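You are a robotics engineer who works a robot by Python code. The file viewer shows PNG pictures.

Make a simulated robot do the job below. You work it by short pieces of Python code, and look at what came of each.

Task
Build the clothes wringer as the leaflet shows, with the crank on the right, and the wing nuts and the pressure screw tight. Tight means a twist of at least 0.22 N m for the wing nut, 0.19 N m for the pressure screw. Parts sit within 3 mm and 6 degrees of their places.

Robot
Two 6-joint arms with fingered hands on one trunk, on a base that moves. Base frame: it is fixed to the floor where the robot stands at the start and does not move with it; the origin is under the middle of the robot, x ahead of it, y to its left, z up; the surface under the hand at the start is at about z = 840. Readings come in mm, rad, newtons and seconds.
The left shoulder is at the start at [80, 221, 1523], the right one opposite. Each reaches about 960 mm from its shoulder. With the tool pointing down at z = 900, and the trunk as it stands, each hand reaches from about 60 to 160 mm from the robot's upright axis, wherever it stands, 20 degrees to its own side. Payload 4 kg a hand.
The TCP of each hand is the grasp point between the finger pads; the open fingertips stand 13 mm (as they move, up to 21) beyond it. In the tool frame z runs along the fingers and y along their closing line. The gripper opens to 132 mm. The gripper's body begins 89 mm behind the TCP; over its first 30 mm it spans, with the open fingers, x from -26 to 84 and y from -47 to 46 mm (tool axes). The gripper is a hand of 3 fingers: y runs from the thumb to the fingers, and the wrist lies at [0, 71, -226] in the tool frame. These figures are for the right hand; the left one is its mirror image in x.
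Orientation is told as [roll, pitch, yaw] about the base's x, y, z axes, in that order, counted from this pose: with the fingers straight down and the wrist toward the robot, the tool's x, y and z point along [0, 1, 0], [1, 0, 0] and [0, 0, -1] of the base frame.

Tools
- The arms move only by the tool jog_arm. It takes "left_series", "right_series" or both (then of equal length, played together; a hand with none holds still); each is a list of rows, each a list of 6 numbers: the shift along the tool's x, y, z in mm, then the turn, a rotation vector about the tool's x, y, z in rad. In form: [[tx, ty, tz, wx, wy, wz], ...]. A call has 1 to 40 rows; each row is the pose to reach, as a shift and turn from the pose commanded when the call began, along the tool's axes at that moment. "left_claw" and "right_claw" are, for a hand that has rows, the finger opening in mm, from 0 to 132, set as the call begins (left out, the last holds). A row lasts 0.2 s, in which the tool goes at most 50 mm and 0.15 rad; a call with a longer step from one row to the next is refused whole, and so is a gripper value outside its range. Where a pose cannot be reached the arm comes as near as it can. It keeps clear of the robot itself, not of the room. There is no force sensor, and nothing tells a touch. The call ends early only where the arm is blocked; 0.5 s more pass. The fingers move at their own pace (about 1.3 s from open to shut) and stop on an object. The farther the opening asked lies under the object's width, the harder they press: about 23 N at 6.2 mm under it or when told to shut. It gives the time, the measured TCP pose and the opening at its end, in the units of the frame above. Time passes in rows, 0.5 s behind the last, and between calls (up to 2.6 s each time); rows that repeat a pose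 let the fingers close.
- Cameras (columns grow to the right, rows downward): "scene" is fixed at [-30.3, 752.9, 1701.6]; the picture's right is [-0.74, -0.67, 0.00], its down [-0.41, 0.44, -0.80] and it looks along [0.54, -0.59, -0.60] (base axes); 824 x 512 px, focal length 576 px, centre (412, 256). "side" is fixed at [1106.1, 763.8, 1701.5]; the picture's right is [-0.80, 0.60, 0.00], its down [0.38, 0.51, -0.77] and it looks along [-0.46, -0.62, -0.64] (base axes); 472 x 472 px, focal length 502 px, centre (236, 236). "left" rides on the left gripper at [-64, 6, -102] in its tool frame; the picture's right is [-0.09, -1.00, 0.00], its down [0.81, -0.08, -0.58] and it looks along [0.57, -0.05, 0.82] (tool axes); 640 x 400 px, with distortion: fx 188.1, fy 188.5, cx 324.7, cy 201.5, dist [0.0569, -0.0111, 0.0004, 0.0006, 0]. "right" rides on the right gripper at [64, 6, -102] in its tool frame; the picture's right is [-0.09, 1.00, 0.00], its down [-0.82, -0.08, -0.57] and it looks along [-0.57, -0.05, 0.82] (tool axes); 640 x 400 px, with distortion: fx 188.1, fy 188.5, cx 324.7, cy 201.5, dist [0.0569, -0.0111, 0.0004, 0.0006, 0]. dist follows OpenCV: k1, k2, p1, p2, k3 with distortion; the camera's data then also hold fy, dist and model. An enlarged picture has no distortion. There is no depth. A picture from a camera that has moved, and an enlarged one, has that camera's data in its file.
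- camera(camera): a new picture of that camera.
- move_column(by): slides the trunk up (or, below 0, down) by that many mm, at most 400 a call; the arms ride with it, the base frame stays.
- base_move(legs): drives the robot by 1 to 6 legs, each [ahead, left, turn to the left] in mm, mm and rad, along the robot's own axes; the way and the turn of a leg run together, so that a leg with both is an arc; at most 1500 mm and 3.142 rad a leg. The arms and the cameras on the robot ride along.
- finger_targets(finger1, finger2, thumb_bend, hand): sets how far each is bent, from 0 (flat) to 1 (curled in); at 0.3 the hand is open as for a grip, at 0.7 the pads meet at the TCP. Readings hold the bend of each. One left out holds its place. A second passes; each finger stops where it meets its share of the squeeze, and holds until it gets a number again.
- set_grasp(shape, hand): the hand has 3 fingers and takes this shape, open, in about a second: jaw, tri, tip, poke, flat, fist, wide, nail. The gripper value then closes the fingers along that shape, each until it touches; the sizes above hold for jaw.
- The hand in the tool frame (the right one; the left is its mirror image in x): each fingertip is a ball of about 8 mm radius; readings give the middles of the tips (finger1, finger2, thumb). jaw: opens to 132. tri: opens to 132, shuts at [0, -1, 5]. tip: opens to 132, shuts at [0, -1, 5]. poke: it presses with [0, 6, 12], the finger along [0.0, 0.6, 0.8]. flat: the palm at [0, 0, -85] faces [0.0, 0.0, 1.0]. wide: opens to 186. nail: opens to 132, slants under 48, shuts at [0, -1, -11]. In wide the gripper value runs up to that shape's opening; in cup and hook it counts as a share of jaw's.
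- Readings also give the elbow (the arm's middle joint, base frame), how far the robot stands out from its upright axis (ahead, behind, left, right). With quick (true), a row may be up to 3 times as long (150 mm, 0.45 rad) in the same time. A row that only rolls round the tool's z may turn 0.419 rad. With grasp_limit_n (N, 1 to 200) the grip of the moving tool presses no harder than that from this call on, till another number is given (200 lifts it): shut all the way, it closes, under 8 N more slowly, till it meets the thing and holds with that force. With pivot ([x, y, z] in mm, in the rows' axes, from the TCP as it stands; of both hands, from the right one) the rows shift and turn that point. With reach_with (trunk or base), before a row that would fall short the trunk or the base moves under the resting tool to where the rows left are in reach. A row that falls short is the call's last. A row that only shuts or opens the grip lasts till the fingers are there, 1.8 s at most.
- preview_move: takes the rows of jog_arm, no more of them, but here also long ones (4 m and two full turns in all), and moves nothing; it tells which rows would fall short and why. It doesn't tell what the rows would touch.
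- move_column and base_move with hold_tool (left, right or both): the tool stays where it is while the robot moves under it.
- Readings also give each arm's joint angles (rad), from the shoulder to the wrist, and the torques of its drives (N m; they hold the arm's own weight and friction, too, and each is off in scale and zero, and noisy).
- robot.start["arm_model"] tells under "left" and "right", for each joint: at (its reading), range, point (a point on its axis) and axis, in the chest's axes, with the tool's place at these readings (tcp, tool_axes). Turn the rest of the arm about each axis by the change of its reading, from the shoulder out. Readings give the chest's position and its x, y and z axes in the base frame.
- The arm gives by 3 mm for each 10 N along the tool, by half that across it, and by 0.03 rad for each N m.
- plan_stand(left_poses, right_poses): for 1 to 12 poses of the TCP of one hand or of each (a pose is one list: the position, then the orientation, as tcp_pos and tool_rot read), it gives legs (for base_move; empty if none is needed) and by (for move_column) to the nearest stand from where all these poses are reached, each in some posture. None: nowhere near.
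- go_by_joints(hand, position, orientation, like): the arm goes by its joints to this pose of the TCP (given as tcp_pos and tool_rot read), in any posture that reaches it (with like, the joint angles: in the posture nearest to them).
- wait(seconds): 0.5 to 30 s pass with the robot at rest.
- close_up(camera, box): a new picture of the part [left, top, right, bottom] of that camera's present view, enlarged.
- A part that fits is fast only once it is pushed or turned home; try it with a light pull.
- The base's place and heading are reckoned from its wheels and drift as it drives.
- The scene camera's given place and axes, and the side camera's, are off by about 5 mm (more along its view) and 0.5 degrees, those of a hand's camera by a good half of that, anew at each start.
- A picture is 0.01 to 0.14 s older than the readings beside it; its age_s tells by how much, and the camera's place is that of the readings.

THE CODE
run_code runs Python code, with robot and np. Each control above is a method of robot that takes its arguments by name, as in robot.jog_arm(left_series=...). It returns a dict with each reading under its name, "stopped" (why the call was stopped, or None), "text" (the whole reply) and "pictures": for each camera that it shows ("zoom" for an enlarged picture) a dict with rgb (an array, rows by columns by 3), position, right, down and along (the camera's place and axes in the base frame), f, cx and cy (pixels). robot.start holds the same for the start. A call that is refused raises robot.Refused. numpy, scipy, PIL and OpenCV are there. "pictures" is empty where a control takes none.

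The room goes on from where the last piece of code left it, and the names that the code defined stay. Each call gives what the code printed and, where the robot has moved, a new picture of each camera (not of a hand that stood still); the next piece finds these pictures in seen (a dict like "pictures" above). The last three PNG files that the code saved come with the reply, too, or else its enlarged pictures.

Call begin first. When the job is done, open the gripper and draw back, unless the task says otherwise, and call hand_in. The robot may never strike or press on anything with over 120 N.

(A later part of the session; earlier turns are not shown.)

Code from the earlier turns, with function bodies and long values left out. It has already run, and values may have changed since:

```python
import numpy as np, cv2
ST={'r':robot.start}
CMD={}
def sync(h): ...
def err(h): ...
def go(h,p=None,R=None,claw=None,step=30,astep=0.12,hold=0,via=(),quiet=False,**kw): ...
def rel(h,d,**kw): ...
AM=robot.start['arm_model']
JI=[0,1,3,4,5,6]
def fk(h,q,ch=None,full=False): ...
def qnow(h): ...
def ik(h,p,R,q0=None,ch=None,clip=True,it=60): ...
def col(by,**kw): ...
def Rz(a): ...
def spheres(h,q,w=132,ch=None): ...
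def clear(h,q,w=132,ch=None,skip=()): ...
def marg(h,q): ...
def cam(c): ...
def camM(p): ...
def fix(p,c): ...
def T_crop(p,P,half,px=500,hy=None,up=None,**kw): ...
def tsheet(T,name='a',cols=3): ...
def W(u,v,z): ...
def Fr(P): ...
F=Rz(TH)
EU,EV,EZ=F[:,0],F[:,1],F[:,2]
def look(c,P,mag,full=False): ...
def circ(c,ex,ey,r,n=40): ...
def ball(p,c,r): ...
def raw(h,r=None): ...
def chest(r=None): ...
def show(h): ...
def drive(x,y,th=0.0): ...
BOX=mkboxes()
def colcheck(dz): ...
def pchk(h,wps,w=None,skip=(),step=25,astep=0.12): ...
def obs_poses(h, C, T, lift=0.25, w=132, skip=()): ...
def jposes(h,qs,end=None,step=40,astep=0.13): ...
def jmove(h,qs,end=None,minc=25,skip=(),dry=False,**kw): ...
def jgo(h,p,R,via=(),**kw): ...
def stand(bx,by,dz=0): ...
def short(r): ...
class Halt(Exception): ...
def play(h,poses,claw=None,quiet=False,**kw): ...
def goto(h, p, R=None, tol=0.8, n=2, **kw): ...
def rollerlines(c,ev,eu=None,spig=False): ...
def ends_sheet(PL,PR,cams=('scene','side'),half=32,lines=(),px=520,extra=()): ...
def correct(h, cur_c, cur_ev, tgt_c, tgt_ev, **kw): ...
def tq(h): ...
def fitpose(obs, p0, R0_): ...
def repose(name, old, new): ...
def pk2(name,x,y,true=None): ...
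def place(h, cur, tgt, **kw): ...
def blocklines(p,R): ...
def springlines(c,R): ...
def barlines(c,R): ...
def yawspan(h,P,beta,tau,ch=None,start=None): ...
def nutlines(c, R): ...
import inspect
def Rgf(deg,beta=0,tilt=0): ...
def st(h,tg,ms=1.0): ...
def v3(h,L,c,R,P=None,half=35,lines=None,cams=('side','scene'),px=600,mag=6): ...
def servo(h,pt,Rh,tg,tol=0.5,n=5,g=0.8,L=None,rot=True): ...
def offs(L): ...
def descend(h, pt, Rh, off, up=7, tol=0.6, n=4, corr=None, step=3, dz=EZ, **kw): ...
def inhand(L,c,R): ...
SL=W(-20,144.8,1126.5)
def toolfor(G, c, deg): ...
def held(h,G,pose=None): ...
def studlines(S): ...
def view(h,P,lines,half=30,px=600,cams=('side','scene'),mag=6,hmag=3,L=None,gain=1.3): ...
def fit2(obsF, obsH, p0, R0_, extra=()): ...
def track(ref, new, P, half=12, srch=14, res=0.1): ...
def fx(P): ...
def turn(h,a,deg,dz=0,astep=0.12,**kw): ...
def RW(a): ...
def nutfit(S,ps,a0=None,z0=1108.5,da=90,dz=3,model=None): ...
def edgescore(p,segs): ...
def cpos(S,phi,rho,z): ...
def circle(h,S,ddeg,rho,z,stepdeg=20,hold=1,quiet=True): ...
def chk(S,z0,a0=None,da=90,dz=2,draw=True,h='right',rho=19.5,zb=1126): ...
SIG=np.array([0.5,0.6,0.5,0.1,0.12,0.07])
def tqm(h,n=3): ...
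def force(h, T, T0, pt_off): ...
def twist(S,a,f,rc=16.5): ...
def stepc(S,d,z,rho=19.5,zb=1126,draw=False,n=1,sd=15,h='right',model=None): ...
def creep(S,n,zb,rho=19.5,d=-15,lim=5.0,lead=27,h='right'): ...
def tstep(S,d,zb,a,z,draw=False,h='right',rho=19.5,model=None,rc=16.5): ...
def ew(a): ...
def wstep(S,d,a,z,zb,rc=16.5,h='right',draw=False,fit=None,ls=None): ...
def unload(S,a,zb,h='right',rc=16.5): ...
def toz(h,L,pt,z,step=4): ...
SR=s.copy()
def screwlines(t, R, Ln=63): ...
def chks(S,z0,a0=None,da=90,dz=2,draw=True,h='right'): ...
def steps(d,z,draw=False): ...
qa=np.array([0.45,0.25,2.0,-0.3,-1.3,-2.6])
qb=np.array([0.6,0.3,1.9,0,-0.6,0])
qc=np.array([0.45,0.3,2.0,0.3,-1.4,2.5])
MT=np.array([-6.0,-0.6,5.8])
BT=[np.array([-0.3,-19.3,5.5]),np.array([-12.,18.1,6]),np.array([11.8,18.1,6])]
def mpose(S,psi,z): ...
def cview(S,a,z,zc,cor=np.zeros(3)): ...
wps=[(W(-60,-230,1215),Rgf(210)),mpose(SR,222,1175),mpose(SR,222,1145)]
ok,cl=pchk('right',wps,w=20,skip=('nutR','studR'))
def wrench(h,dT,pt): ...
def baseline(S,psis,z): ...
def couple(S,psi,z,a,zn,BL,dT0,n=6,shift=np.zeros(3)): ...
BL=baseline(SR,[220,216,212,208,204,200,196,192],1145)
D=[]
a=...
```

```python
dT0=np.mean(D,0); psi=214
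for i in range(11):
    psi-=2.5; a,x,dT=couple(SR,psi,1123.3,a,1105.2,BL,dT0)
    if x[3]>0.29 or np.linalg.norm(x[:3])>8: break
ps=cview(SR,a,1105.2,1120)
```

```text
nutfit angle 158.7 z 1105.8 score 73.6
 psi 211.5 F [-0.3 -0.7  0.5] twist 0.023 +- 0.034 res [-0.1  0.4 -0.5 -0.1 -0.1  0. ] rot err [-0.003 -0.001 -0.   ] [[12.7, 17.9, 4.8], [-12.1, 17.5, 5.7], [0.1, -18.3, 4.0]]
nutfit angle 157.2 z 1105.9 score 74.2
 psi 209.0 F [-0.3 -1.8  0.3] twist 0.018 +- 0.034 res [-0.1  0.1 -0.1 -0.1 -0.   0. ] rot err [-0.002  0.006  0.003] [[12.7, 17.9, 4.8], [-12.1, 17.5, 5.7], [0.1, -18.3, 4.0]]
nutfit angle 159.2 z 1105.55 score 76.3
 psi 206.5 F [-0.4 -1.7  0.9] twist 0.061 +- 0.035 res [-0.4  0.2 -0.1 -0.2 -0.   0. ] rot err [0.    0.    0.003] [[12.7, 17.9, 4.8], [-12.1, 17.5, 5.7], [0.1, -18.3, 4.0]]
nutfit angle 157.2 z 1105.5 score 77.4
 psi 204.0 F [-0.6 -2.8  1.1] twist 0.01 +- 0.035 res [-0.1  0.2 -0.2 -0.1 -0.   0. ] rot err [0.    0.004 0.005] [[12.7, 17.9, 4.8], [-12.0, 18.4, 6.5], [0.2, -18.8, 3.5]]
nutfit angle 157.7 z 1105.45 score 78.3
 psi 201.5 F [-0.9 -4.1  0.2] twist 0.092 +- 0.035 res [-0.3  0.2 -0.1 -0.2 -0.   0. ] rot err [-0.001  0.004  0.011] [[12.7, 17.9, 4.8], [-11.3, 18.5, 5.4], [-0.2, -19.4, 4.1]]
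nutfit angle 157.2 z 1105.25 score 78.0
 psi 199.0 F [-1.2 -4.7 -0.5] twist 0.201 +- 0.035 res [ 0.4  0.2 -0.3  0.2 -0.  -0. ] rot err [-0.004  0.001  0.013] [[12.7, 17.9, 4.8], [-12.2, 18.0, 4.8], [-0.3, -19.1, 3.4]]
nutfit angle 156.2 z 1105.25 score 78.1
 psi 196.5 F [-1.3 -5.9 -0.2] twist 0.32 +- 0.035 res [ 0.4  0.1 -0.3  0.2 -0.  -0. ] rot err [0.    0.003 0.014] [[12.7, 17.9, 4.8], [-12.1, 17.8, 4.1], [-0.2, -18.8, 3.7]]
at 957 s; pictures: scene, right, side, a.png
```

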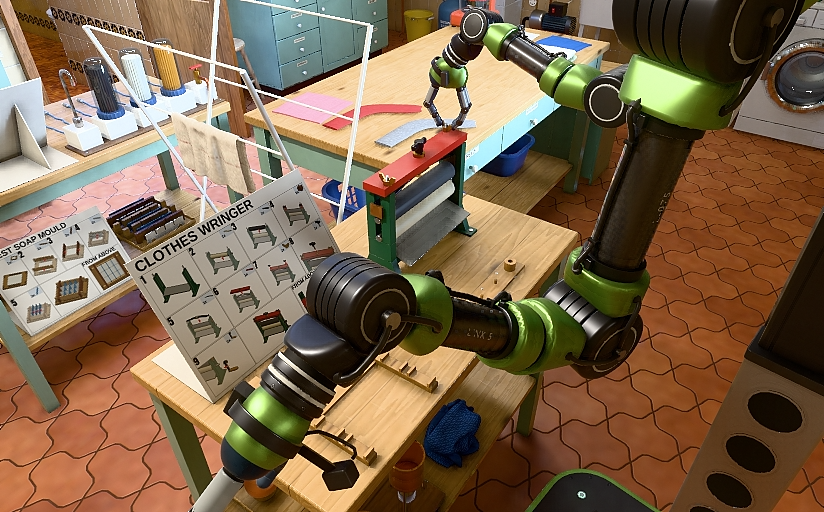

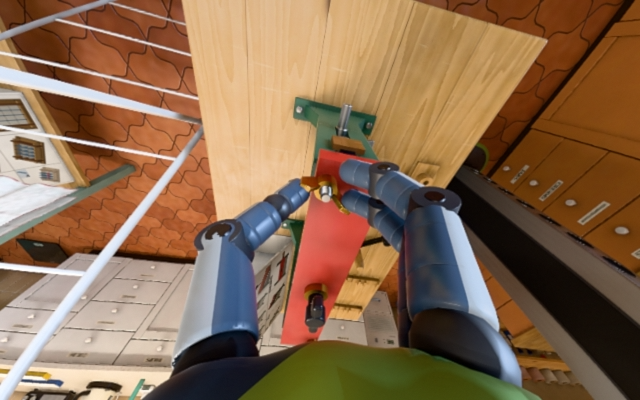

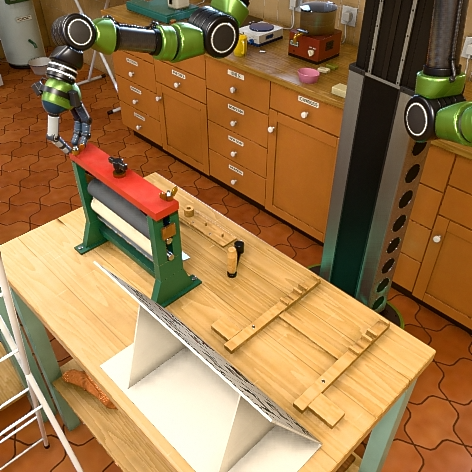

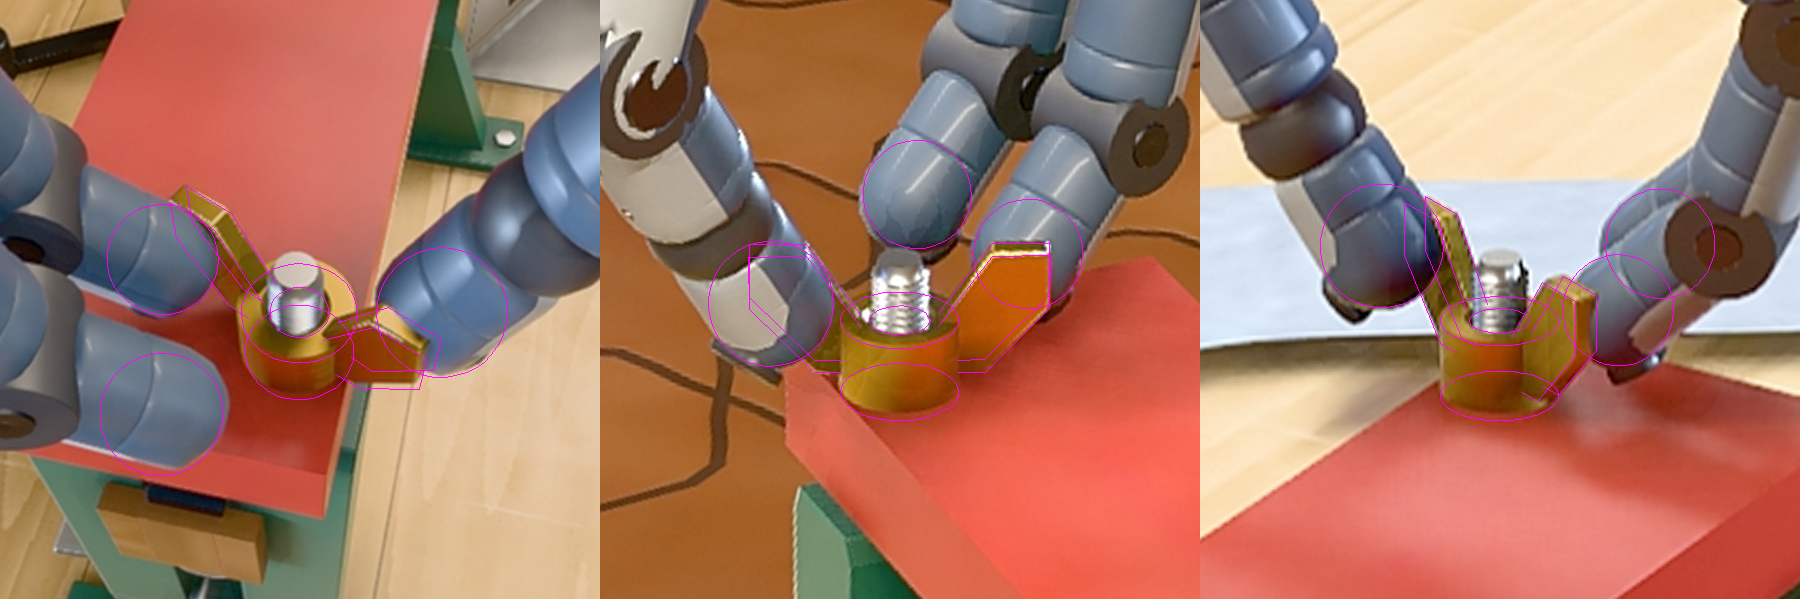

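```python
go('right',*mpose(SR,220,1123.3),astep=0.06,hold=1); go('right',*mpose(SR,220,1205),step=10,quiet=True)
aR_,zR=chk(SR,1105.1,158,da=10,dz=0.5,draw=False)
wps=[(W(-60,0,1215),Rgf(232)),mpose(SL,242,1200),mpose(SL,242,1145)]
ok,cl=pchk('right',wps+[mpose(SL,212,1145)],w=20,skip=('nutL','studL'))
if ok and cl>15:
    go('right',*wps[1],via=wps[:1],step=25,hold=1); go('right',*wps[2],step=8,hold=1)
    BL=baseline(SL,[238,233,228,223,218,213],1145); go('right',*mpose(SL,242,1150),quiet=True); go('right',*mpose(SL,242,1142),step=4,hold=1)
    ps=cview(SL,176.8,1105.3,1130)
```

```text
right uvz [  21.9 -151.5 1129.1] rot [-0.001 -0.002 -2.444] w 18.4 err [-1.3 -1.7  0. ] [-0.001  0.002 -0.001] q [ 0.08  0.68  1.13  0.55 -1.37  2.24] t 959.1
nutfit angle 158.0 z 1105.15 score 92.2
pchk right ik 0.0 margin 0.11 clear (31, 'finger', 'bar') q [-0.44  0.6   1.32  0.17 -1.25  2.89]
right uvz [ -15.6  140.6 1204.1] rot [ 0.002 -0.003 -2.059] w 20.4 err [-0.6 -0.8 -1.7] [-0.004 -0.     0.   ] q [-0.39  0.69  1.33  0.49 -1.52  2.41] t 964.8
right uvz [ -18.1  139.7 1150.4] rot [ 0.002 -0.003 -2.059] w 20.4 err [-3.2 -1.7 -0.4] [-0.004 -0.     0.   ] q [-0.39  0.64  1.25  0.5  -1.4   2.35] t 966.7
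right uvz [ -15.8  141.  1146.5] rot [ 0.005  0.002 -2.059] w 20.4 err [-0.8 -0.5 -1.3] [-0.001 -0.005  0.   ] q [-0.39  0.64  1.25  0.5  -1.39  2.34] t 985.6
at 986 s; pictures: scene, right, side, a.png
```

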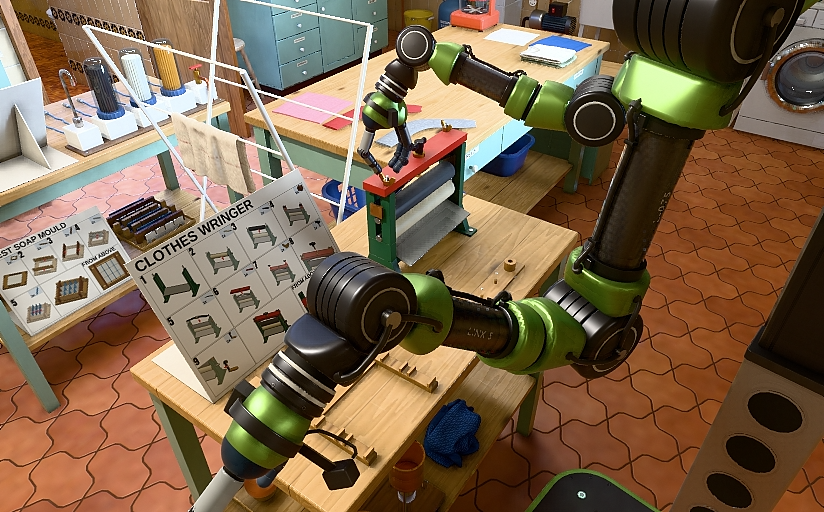

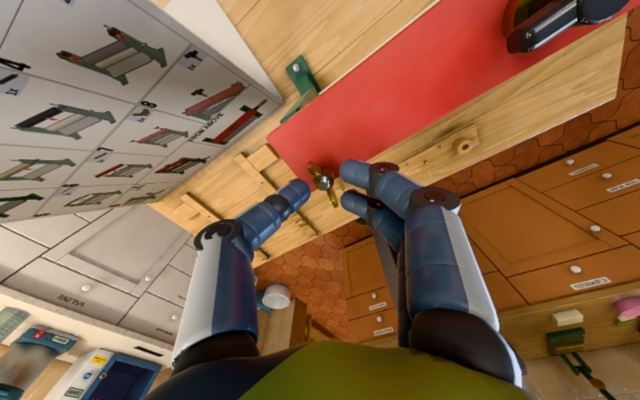

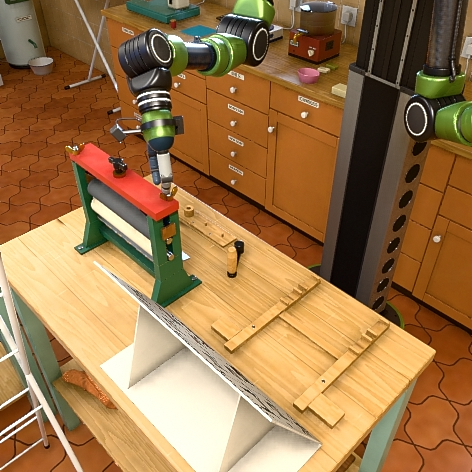

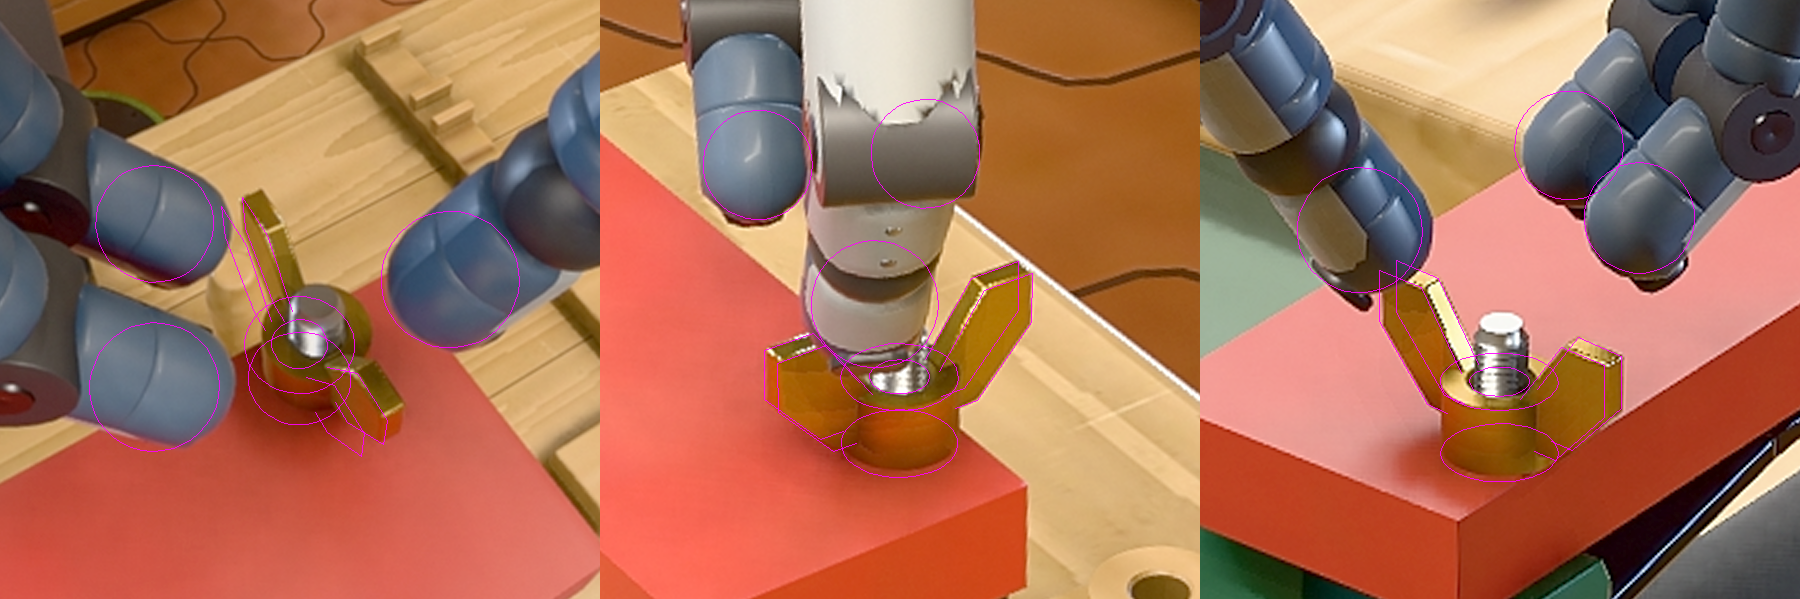

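```python
sh=EV*1.6; p,R=mpose(SL,242,1123.8); go('right',p+sh,R,step=5,hold=1)
a=176.8; D=[]
for psi in (238,235,232): a,x,dT=couple(SL,psi,1123.8,a,1105.3,BL,0,shift=sh); D.append(dT)
dT0=np.mean(D,0)
for i in range(10):
    psi-=2.5; a,x,dT=couple(SL,psi,1123.8,a,1105.3,BL,dT0,shift=sh)
    if x[3]>0.28 or np.linalg.norm(x[:3])>9: break
ps=cview(SL,a,1105.2,1120)
```

```text
right uvz [ -16.4  142.6 1129.8] rot [ 0.005  0.002 -2.059] w 20.4 err [-1.4 -0.4  0.2] [-0.001 -0.005  0.   ] q [-0.39  0.63  1.21  0.51 -1.35  2.33] t 986.8
nutfit angle 176.8 z 1105.35 score 76.1
 psi 238 F [-0.1 -0.1  0.1] twist -0.018 +- 0.034 res [ 0.4 -0.3  0.2  0.2  0.1 -0. ] rot err [-0.002 -0.003  0.002] [[12.7, 17.9, 4.8], [-12.1, 17.6, 5.0], [-0.5, -19.0, 3.9]]
nutfit angle 176.8 z 1105.35 score 78.0
 psi 235 F [-0.2 -0.2  0.2] twist -0.024 +- 0.034 res [ 0.3 -0.  -0.1  0.1  0.  -0. ] rot err [-0.003 -0.     0.003] [[12.7, 17.9, 4.8], [-12.1, 17.6, 5.0], [-0.5, -19.0, 3.9]]
nutfit angle 176.8 z 1105.5 score 77.3
 psi 232 F [-0.1 -0.1  0.1] twist -0.007 +- 0.034 res [-0.1 -0.1  0.1 -0.   0.   0. ] rot err [-0.004  0.003  0.003] [[12.7, 17.9, 4.8], [-12.1, 17.6, 5.0], [-0.5, -19.0, 3.9]]
nutfit angle 176.8 z 1105.35 score 73.2
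 psi 229.5 F [ 0.2 -0.  -0.3] twist 0.007 +- 0.035 res [-0.3  0.1 -0.  -0.2 -0.   0. ] rot err [-0.001  0.002  0.001] [[12.7, 17.9, 4.8], [-12.1, 17.6, 5.0], [-0.5, -19.0, 3.9]]
nutfit angle 176.8 z 1105.35 score 73.3
 psi 227.0 F [ 0.  -0.5 -0. ] twist 0.007 +- 0.035 res [-0.5  0.   0.1 -0.3 -0.   0. ] rot err [-0.001  0.001  0.001] [[12.7, 17.9, 4.8], [-12.1, 17.6, 5.0], [-0.6, -19.5, 3.8]]
nutfit angle 176.8 z 1105.4 score 71.7
 psi 224.5 F [ 0.3 -2.   0.2] twist -0.016 +- 0.035 res [ 0.1  0.1 -0.2  0.  -0.   0. ] rot err [-0.001  0.004  0.004] [[12.7, 17.9, 4.8], [-11.7, 18.5, 5.0], [-0.6, -19.5, 3.8]]
nutfit angle 176.8 z 1105.4 score 70.6
 psi 222.0 F [ 1.1 -3.1 -0.6] twist 0.098 +- 0.035 res [-0.5  0.2 -0.1 -0.3 -0.   0. ] rot err [0.    0.001 0.003] [[12.7, 17.9, 4.8], [-12.1, 17.9, 4.3], [0.8, -19.0, 3.5]]
nutfit angle 176.8 z 1105.45 score 69.5
 psi 219.5 F [ 0.1 -4.2 -0.2] twist 0.172 +- 0.035 res [-0.4 -0.1  0.2 -0.2  0.   0. ] rot err [-0.005 -0.     0.008] [[12.7, 17.9, 4.8], [-11.8, 17.6, 4.9], [0.0, -19.2, 2.9]]
nutfit angle 176.3 z 1105.4 score 69.5
 psi 217.0 F [ 0.3 -4.7  0. ] twist 0.261 +- 0.035 res [ 0.3  0.1 -0.1  0.2 -0.  -0. ] rot err [-0.    -0.003  0.014] [[12.7, 17.9, 4.8], [-12.0, 18.1, 6.0], [0.1, -19.1, 3.7]]
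nutfit angle 173.8 z 1105.45 score 70.0
 psi 214.5 F [ 0.3 -4.1  0.2] twist 0.347 +- 0.035 res [ 0.1 -0.2  0.2  0.1  0.  -0. ] rot err [-0.003 -0.002  0.014] [[12.7, 17.9, 4.8], [-11.8, 17.5, 4.6], [0.1, -19.1, 3.7]]
at 1022 s; pictures: scene, right, side, a.png
```

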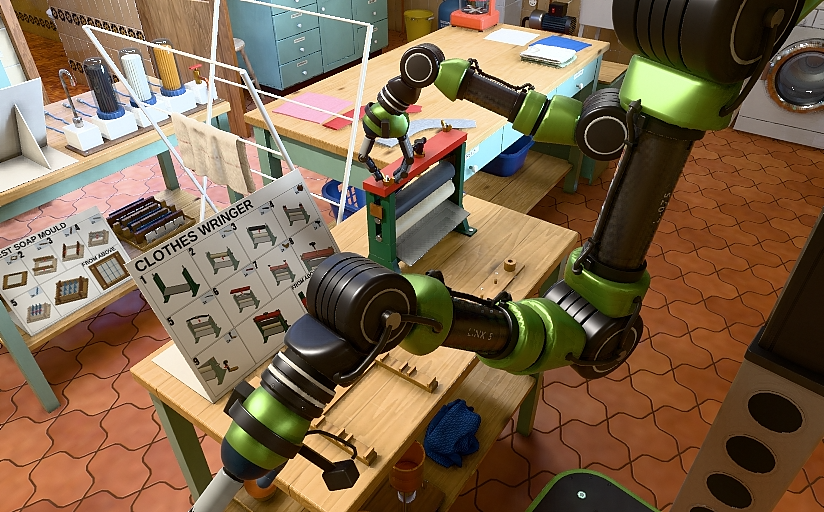

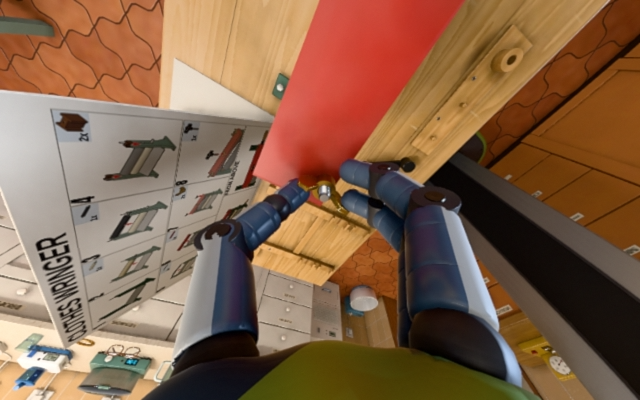

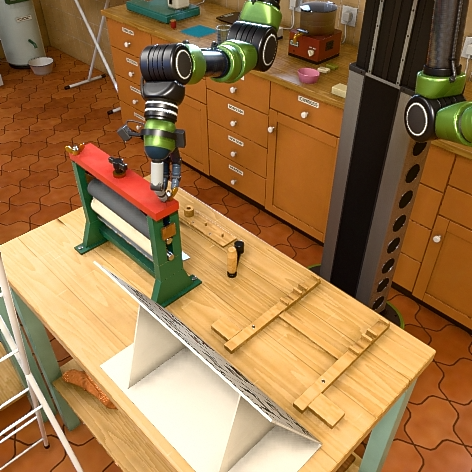

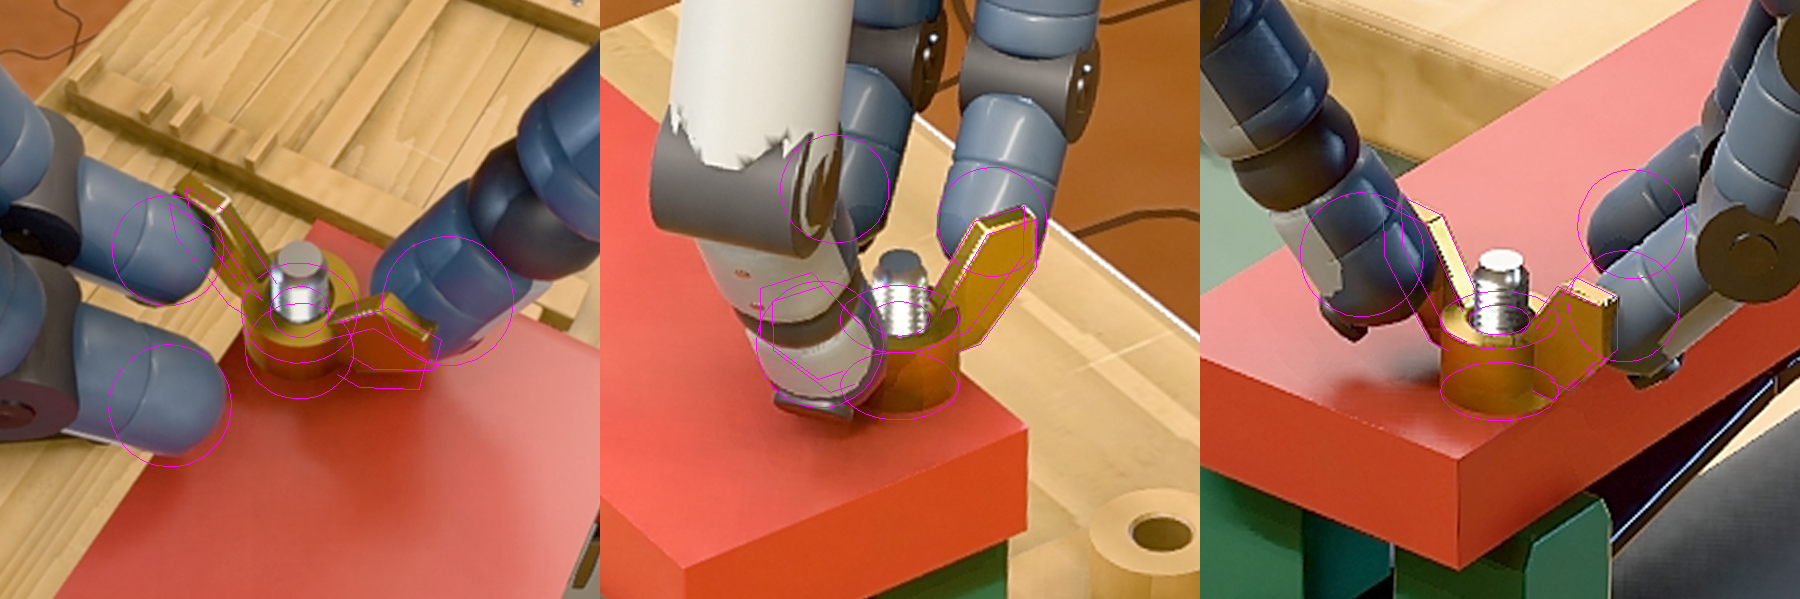

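```python
p,R=mpose(SL,238,1123.8); go('right',p+sh,R,astep=0.06,hold=1); rel('right',[0,0,80],step=10,quiet=True)
aL,zL=chk(SL,1105.3,175,da=10,dz=0.5,draw=False)
rng=np.random.default_rng(0); LIM=np.array([AM['right']['range'][j] for j in JI])
def wide_ik(h,p,R,ch,n=25):
    out=[]
    for i in range(n):
        q0=np.array([rng.uniform(-0.8,1.0),rng.uniform(-0.3,1.2),rng.uniform(0.6,2.2),rng.uniform(-2.5,2.5),rng.uniform(-1.8,1.8),rng.uniform(-2.8,2.8)])
        q,e=ik(h,np.array(p,float),R,q0,ch,it=40)
        if e<0.5 and not any(np.abs(q-o).max()<0.05 for o in out): out.append(q)
    return sorted(out,key=lambda q:-marg(h,q))
ch=chest(); print(ch[0], ST['r']['stands out'])
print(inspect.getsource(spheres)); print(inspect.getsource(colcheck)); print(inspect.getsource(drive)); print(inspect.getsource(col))
for nm,R in (('cam below',np.stack([-EZ,-EU,EV],1)),('cam above',np.stack([EZ,EU,EV],1))):
    for dx,dy,dz in ((0,-300,-400),(60,-200,-350),(60,-300,-300),(60,-400,-300),(60,-300,-450),(120,-300,-250)):
        c2=(ch[0]+[dx,dy,dz],ch[1]); print(nm,dx,dy,dz,[(q.round(2),clear('right',q,30,c2,skip=('other','spigot'))) for q in wide_ik('right',W(0,-185,968),R,c2,12)])
```

```text
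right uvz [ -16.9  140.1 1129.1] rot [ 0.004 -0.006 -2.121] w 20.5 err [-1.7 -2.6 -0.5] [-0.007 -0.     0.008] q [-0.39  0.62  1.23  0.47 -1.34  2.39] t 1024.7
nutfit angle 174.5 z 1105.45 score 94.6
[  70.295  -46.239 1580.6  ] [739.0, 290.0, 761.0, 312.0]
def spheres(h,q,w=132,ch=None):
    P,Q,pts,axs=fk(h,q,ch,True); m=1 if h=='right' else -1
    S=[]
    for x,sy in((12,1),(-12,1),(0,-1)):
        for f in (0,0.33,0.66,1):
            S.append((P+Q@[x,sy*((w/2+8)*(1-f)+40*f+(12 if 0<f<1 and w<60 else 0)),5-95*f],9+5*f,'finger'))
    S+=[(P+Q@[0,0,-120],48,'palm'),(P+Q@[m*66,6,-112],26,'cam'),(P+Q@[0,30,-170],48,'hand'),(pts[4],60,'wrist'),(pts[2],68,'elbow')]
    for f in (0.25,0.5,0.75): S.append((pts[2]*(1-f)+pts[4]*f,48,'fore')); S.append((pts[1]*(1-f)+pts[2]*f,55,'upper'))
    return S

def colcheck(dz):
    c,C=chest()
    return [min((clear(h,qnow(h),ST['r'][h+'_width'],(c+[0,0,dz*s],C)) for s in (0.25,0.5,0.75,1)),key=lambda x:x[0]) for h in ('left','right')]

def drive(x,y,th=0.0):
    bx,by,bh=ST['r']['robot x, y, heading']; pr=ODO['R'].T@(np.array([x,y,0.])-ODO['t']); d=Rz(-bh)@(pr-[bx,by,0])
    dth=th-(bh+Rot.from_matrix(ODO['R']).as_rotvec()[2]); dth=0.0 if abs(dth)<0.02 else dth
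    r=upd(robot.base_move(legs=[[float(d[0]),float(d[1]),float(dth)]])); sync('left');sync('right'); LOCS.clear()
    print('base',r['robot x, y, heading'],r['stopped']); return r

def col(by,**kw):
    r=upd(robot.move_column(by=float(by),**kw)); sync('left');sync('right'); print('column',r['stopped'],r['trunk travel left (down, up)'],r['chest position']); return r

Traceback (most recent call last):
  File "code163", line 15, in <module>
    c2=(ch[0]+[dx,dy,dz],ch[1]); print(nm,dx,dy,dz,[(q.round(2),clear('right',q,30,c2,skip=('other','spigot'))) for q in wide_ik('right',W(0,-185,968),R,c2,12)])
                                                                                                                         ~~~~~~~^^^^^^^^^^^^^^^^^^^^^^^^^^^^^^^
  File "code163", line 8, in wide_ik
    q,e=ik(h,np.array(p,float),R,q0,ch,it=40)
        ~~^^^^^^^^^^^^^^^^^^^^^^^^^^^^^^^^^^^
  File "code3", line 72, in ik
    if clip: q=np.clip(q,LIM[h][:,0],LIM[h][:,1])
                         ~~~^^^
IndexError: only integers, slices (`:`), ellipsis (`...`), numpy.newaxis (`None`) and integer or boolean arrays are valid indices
at 1027 s; pictures: scene, right, side, 1719_zoom.png, 1720_zoom.png
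```

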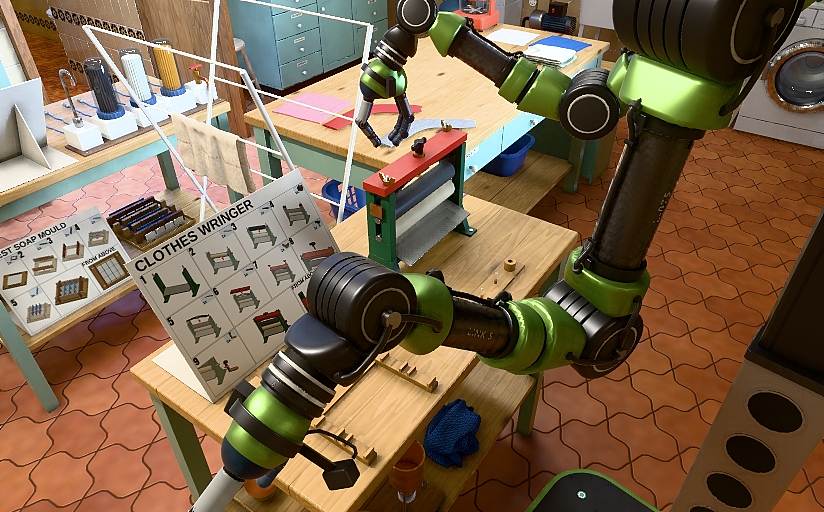

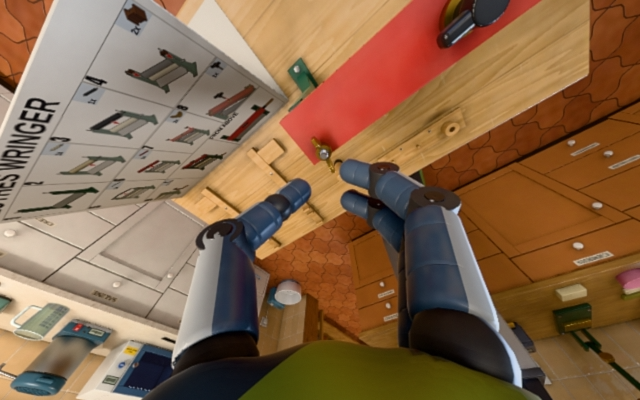

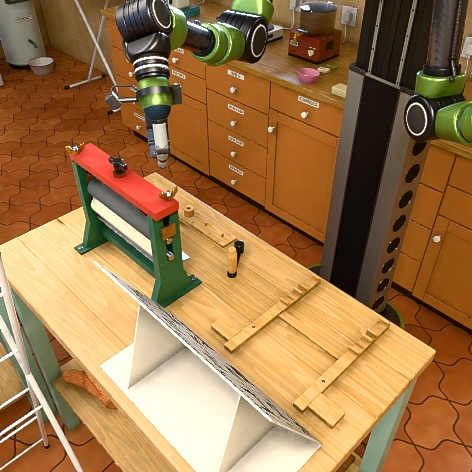

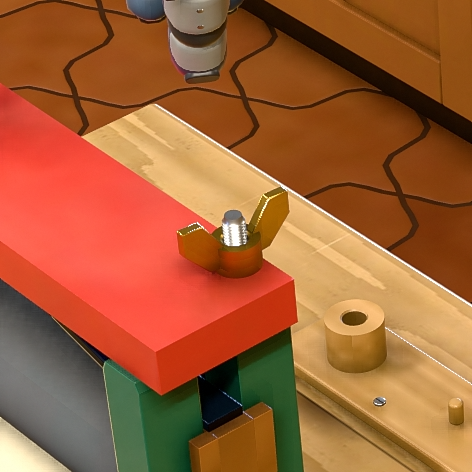

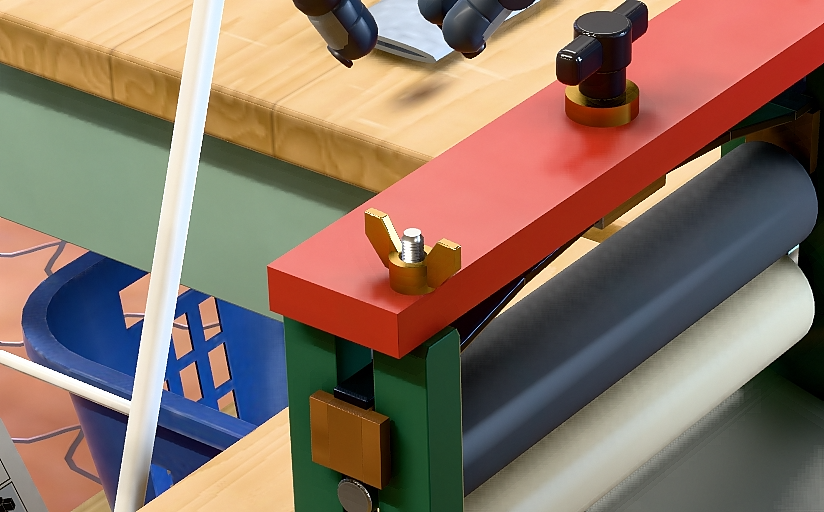

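```python
LIM={h:np.array([AM[h]['range'][j] for j in JI]) for h in('left','right')}; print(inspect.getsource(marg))
for nm,R in (('cam below',np.stack([-EZ,-EU,EV],1)),('cam above',np.stack([EZ,EU,EV],1))):
    for dx,dy,dz in ((0,-300,-400),(60,-200,-350),(60,-300,-300),(60,-400,-300),(60,-300,-450),(120,-300,-250)):
        c2=(ch[0]+[dx,dy,dz],ch[1]); print(nm,dx,dy,dz,[(q.round(2),clear('right',q,30,c2,skip=('other','spigot'))) for q in wide_ik('right',W(0,-185,968),R,c2,12)])
P=W(110,420,1000); p=fix(cam('right'),'right')
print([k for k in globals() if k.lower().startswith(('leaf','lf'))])
```

```text
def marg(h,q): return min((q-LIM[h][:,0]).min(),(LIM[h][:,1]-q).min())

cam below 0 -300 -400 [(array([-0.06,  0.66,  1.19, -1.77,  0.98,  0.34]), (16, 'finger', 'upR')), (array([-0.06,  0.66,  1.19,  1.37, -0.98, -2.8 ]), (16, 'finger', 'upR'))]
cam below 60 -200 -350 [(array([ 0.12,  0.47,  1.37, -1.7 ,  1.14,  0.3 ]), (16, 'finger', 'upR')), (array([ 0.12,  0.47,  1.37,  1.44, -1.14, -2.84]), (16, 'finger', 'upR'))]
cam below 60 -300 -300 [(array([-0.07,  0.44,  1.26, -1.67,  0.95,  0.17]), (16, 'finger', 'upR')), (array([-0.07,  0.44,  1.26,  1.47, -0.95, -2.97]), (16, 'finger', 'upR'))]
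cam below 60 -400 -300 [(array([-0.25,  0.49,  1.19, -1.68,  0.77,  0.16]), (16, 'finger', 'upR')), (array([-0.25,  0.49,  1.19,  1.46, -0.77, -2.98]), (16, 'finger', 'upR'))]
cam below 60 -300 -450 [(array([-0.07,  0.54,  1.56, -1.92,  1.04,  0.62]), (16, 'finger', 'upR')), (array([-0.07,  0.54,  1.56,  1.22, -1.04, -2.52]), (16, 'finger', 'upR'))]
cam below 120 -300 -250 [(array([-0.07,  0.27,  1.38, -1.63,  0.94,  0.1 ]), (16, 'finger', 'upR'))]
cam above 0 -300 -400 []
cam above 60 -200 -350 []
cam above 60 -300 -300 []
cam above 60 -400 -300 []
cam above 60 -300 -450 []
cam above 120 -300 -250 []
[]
at 1027 s; pictures: none, as the robot has not moved
```

```python
HUB=W(-222.5,140.7,864.7); HAN=W(-148.3,191.1,922.5); BOX['hub']=(HUB-EZ*13,F,np.array([13,13,13.]))
Rh=Rgf(304.2); sync('right')
wps=[(W(-180,140,1205),Rgf(255)),(W(-222,141,1080),Rgf(285)),(W(-222,141,960),Rh),(W(-222,141,905),Rh)]
ok,cl=pchk('right',wps,w=42); pchk('right',wps+[(W(-222,141,858),Rh)],w=42,skip=('hub','table'))
if ok and cl>20:
    go('right',*wps[2],via=wps[:2],claw=42,step=25,quiet=True); go('right',*wps[3],step=12,hold=1)
    L=st('right',[(HUB,2.0)])
    ea=(HAN-HUB); ea[2]=0; ea/=np.linalg.norm(ea)
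    ps=view('right',HUB+ea*35,[circ(HUB,EU,EV,12.75),circ(HUB-EZ*25.9,EU,EV,12.75),circ(HAN,EU,EV,10)],half=75,L=L)
```

```text
pchk right ik 0.0 margin 0.2 clear (28, 'finger', 'hub') q [-0.46  0.29  1.09  0.67 -1.6   1.24]
pchk right ik 0.0 margin 0.2 clear (21, 'cam', 'crank') q [-0.46  0.36  0.84  0.67 -1.45  1.13]
right uvz [-222.7  144.3  907.6] rot [ 0.001  0.    -0.979] w 41.5 err [-0.7  3.3  2.6] [ 0.001 -0.001 -0.005] q [-0.47  0.27  1.13  0.67 -1.6   1.26] t 1033.1
true [-221.3  141.9  906.5] [ 0.003  0.002 -0.979] tq [ 0.12 13.35  7.16  0.65 -0.23  0.22]
at 1034 s; pictures: scene, right, side, a.png
```

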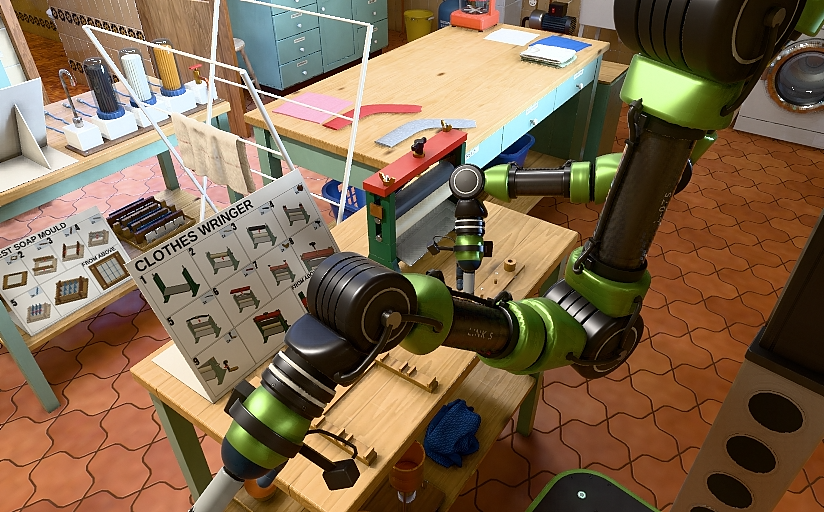

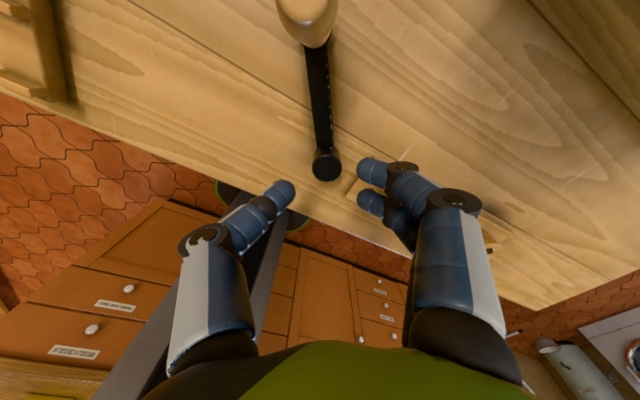

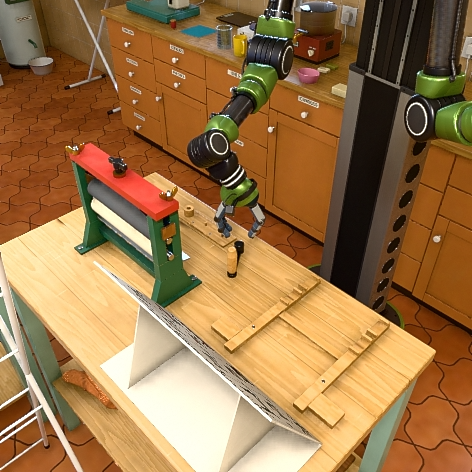

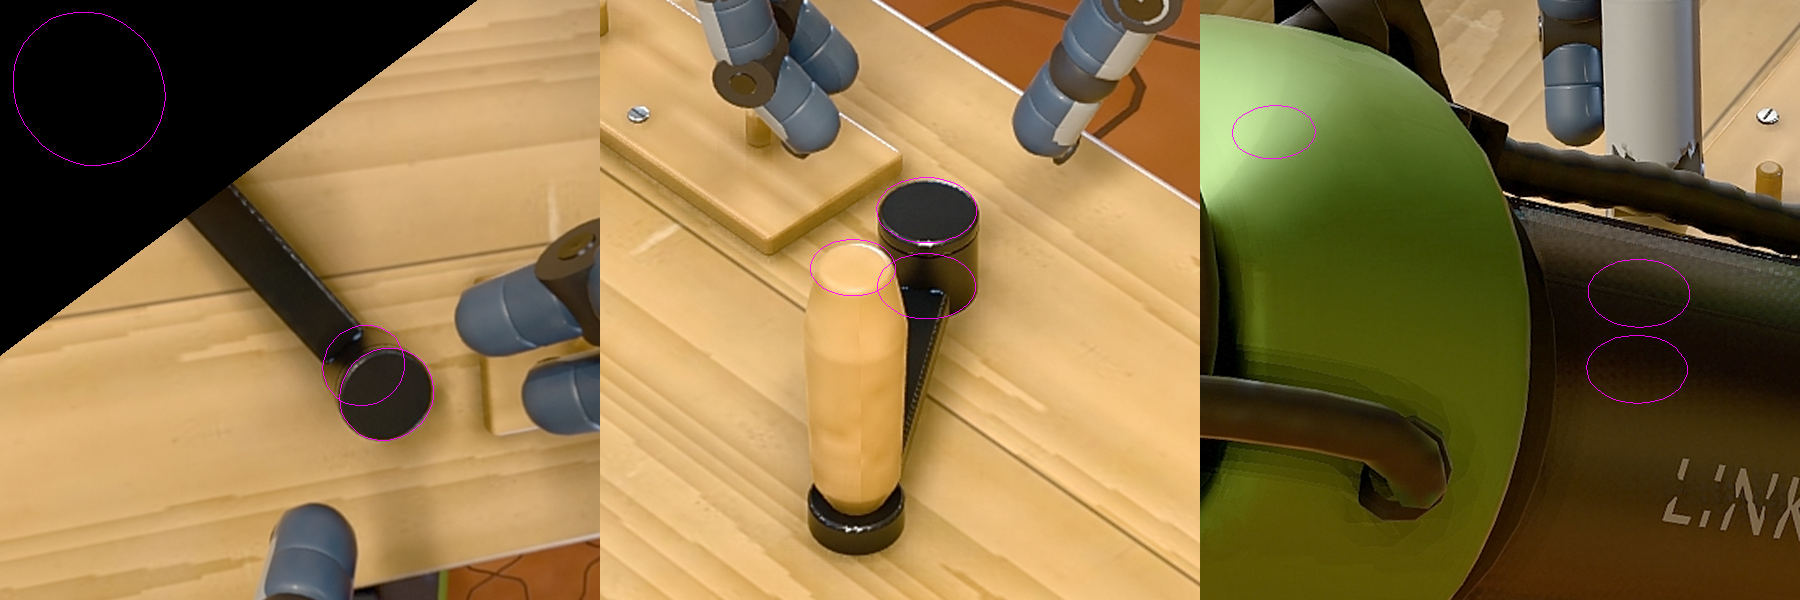

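```python
a0=robot.start['pictures']['left']; p0,Ra=raw('left',robot.start); CL=(Ra.T@(a0['position']-p0),Ra.T@camM(a0)); print(CL[0].round(1),CL[1].round(2))
SP=W(0,-186.5,968); RI=np.stack([-EZ,-EU,EV],1)
ch=chest(); C0=Rz(0.0)
for bx,by,dz in ((130,-250,-330),(130,-300,-300),(130,-350,-300)):
    c2=(np.array([bx+2.,by,1580+dz]),ch[1]); print(bx,by,dz)
    for v in (-165,-215,-260): print('  ',v,[q.round(2) for q in wide_ik('right',W(0,v,968),RI,c2,8)])
```

```text
[ -65.     6.2 -101.5] [[-0.09  0.81  0.57]
 [-1.   -0.08 -0.05]
 [ 0.   -0.58  0.82]]
130 -250 -330
   -165 [array([ 0.08,  0.44,  1.36, -1.69,  1.1 ,  0.26]), array([ 0.07,  0.44,  1.36,  1.45, -1.1 , -2.88])]
   -215 [array([ 0.16,  0.48,  1.3 , -1.66,  1.18,  0.22]), array([ 0.16,  0.48,  1.3 ,  1.48, -1.18, -2.92])]
   -260 [array([ 0.24,  0.52,  1.22, -1.63,  1.26,  0.19]), array([ 0.24,  0.52,  1.22,  1.51, -1.26, -2.95])]
130 -300 -300
   -165 [array([-0.02,  0.43,  1.29, -1.67,  1.  ,  0.18]), array([-0.02,  0.43,  1.29,  1.47, -1.  , -2.97])]
   -215 [array([ 0.07,  0.45,  1.25, -1.64,  1.09,  0.15]), array([ 0.07,  0.45,  1.25,  1.5 , -1.09, -2.99])]
   -260 [array([ 0.15,  0.49,  1.19, -1.62,  1.17,  0.12])]
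130 -350 -300
   -165 [array([-0.11,  0.44,  1.27, -1.68,  0.91,  0.18]), array([-0.11,  0.44,  1.27,  1.46, -0.91, -2.96])]
   -215 [array([-0.02,  0.45,  1.26, -1.66,  1.  ,  0.16]), array([-0.02,  0.45,  1.26,  1.48, -1.  , -2.98])]
   -260 [array([ 0.06,  0.47,  1.22, -1.64,  1.08,  0.14]), array([ 0.06,  0.47,  1.22,  1.5 , -1.08, -3.  ])]
at 1034 s; pictures: none, as the robot has not moved
```

```python
HUB=W(-222.7,140.7,864.7); pt=HUB-Rh@np.array([-0.45,1.2,0])
e=0.75*(pt-L['true'][0]); e[2]=882-L['true'][0][2]; rel('right',e,step=6,hold=1,claw=37); L=st('right',[(HUB,2.0)]); print('in tool',(L['true'][1].T@(HUB-L['true'][0])).round(1))
e=0.65*(pt-L['true'][0]); e[2]=863.5-L['true'][0][2]; rel('right',e,step=5,hold=1); L=st('right',[(HUB,2.0)]); print('in tool',(L['true'][1].T@(HUB-L['true'][0])).round(1))
def cranklines(c,R):
    # c: middle of the hub's outer face; R[:,2]: outward; R[:,0]: along the arm
    z=R[:,2]; x=R[:,0]; y=R[:,1]
    out=[circ(c,x,y,12.3),circ(c-z*25.9,x,y,12.75),circ(c+x*89.6-z*15.5,x,y,12),circ(c+x*89.6+z*57.8,x,y,8.5)]
    for s in(7,-7): out.append([c+x*11+y*s-z*17,c+x*80+y*s-z*17])
    return out
RC=np.stack([ea,np.cross(EZ,ea),EZ],1)
ps=view('right',HUB+ea*15-EZ*10,cranklines(HUB,RC),half=55,L=L,cams=('side',),px=800,gain=1.6)
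```

```text
right uvz [-223.5  145.1  881.2] rot [-0.001  0.    -0.984] w 36.8 err [-0.2  4.1  0.7] [-0.001  0.001 -0.01 ] q [-0.47  0.3   1.01  0.67 -1.53  1.21] t 1035.1
true [-223.3  142.4  881.6] [ 0.003  0.    -0.98 ] tq [-0.02 13.39  7.5   0.73 -0.4   0.06]
in tool [-0.5  1.7 16.9]
right uvz [-223.4  144.   863.2] rot [-0.001  0.002 -0.981] w 36.8 err [-0.3  3.2  0.8] [ 0.001  0.002 -0.007] q [-0.47  0.32  0.92  0.68 -1.47  1.17] t 1036.9
true [-223.   142.5  863.4] [ 0.004 -0.    -0.979] tq [-0.41 13.71  7.06  0.73 -0.37  0.17]
in tool [-0.8  1.7 -1.3]
at 1038 s; pictures: scene, right, side
```

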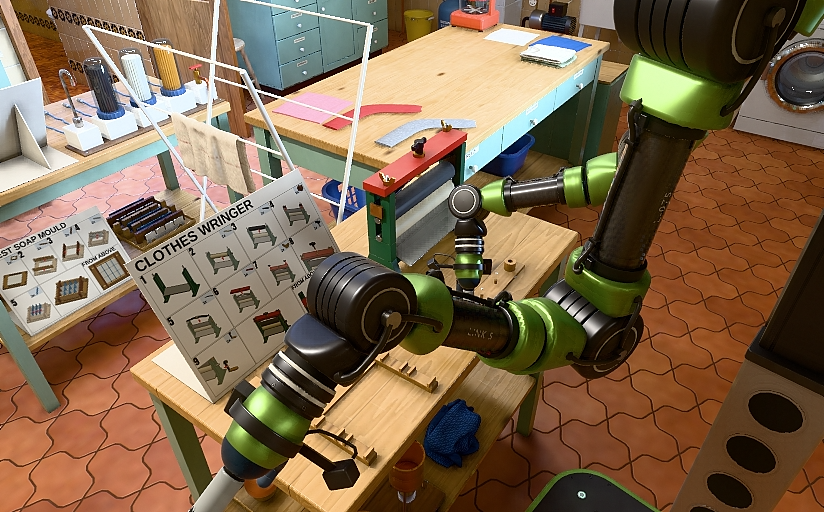

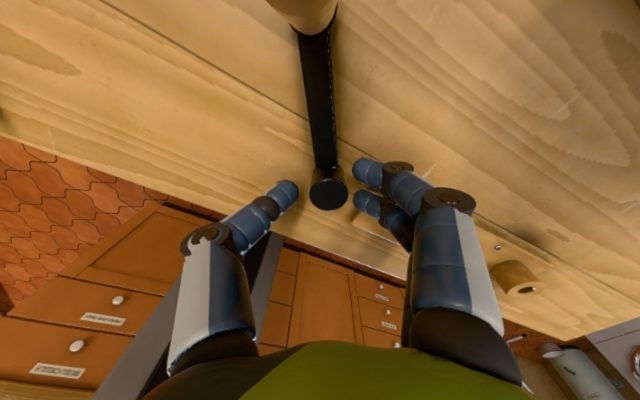

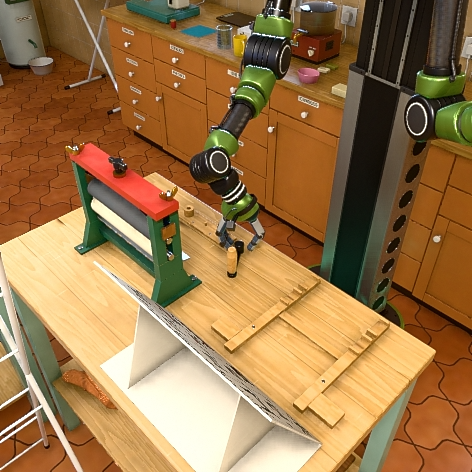

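```python
go('right',None,None,claw=0,hold=3,grasp_limit_n=200); print(ST['r']['right_fingertips'])
L=st('right',[(HUB+ea*20,1.5)]); GC=inhand(L,HUB,RC); print(GC[0].round(1),GC[1].round(3))
ps0=[L['pics'][1],look('side',HUB+ea*35,6)]
T=[T_crop(ps0[0],HUB+ea*30-EZ*10,60,px=600,lines=cranklines(HUB,RC),gain=1.8),T_crop(ps0[1],HUB+ea*35,75,px=600,lines=cranklines(HUB,RC),gain=1.6)]
tsheet(T,'a',2)
```

```text
right uvz [-223.5  143.6  862.9] rot [ 0.001  0.    -0.983] w 19.9 err [-0.5  2.8  0.5] [ 0.001 -0.001 -0.009] q [-0.47  0.32  0.92  0.68 -1.47  1.17] t 1039.5
[[11.4, 15.1, 4.0], [-12.3, 17.8, 4.7], [-0.3, -15.6, 3.4]]
true [-222.9  142.5  863. ] [ 0.006 -0.003 -0.981] tq [-0.33 14.15  7.48  0.83 -0.45  0.07]
[-0.9  1.6 -1.7] [[ 1.    -0.007  0.006]
 [-0.007 -1.     0.003]
 [ 0.005 -0.003 -1.   ]]
at 1040 s; pictures: scene, right, side, a.png
```

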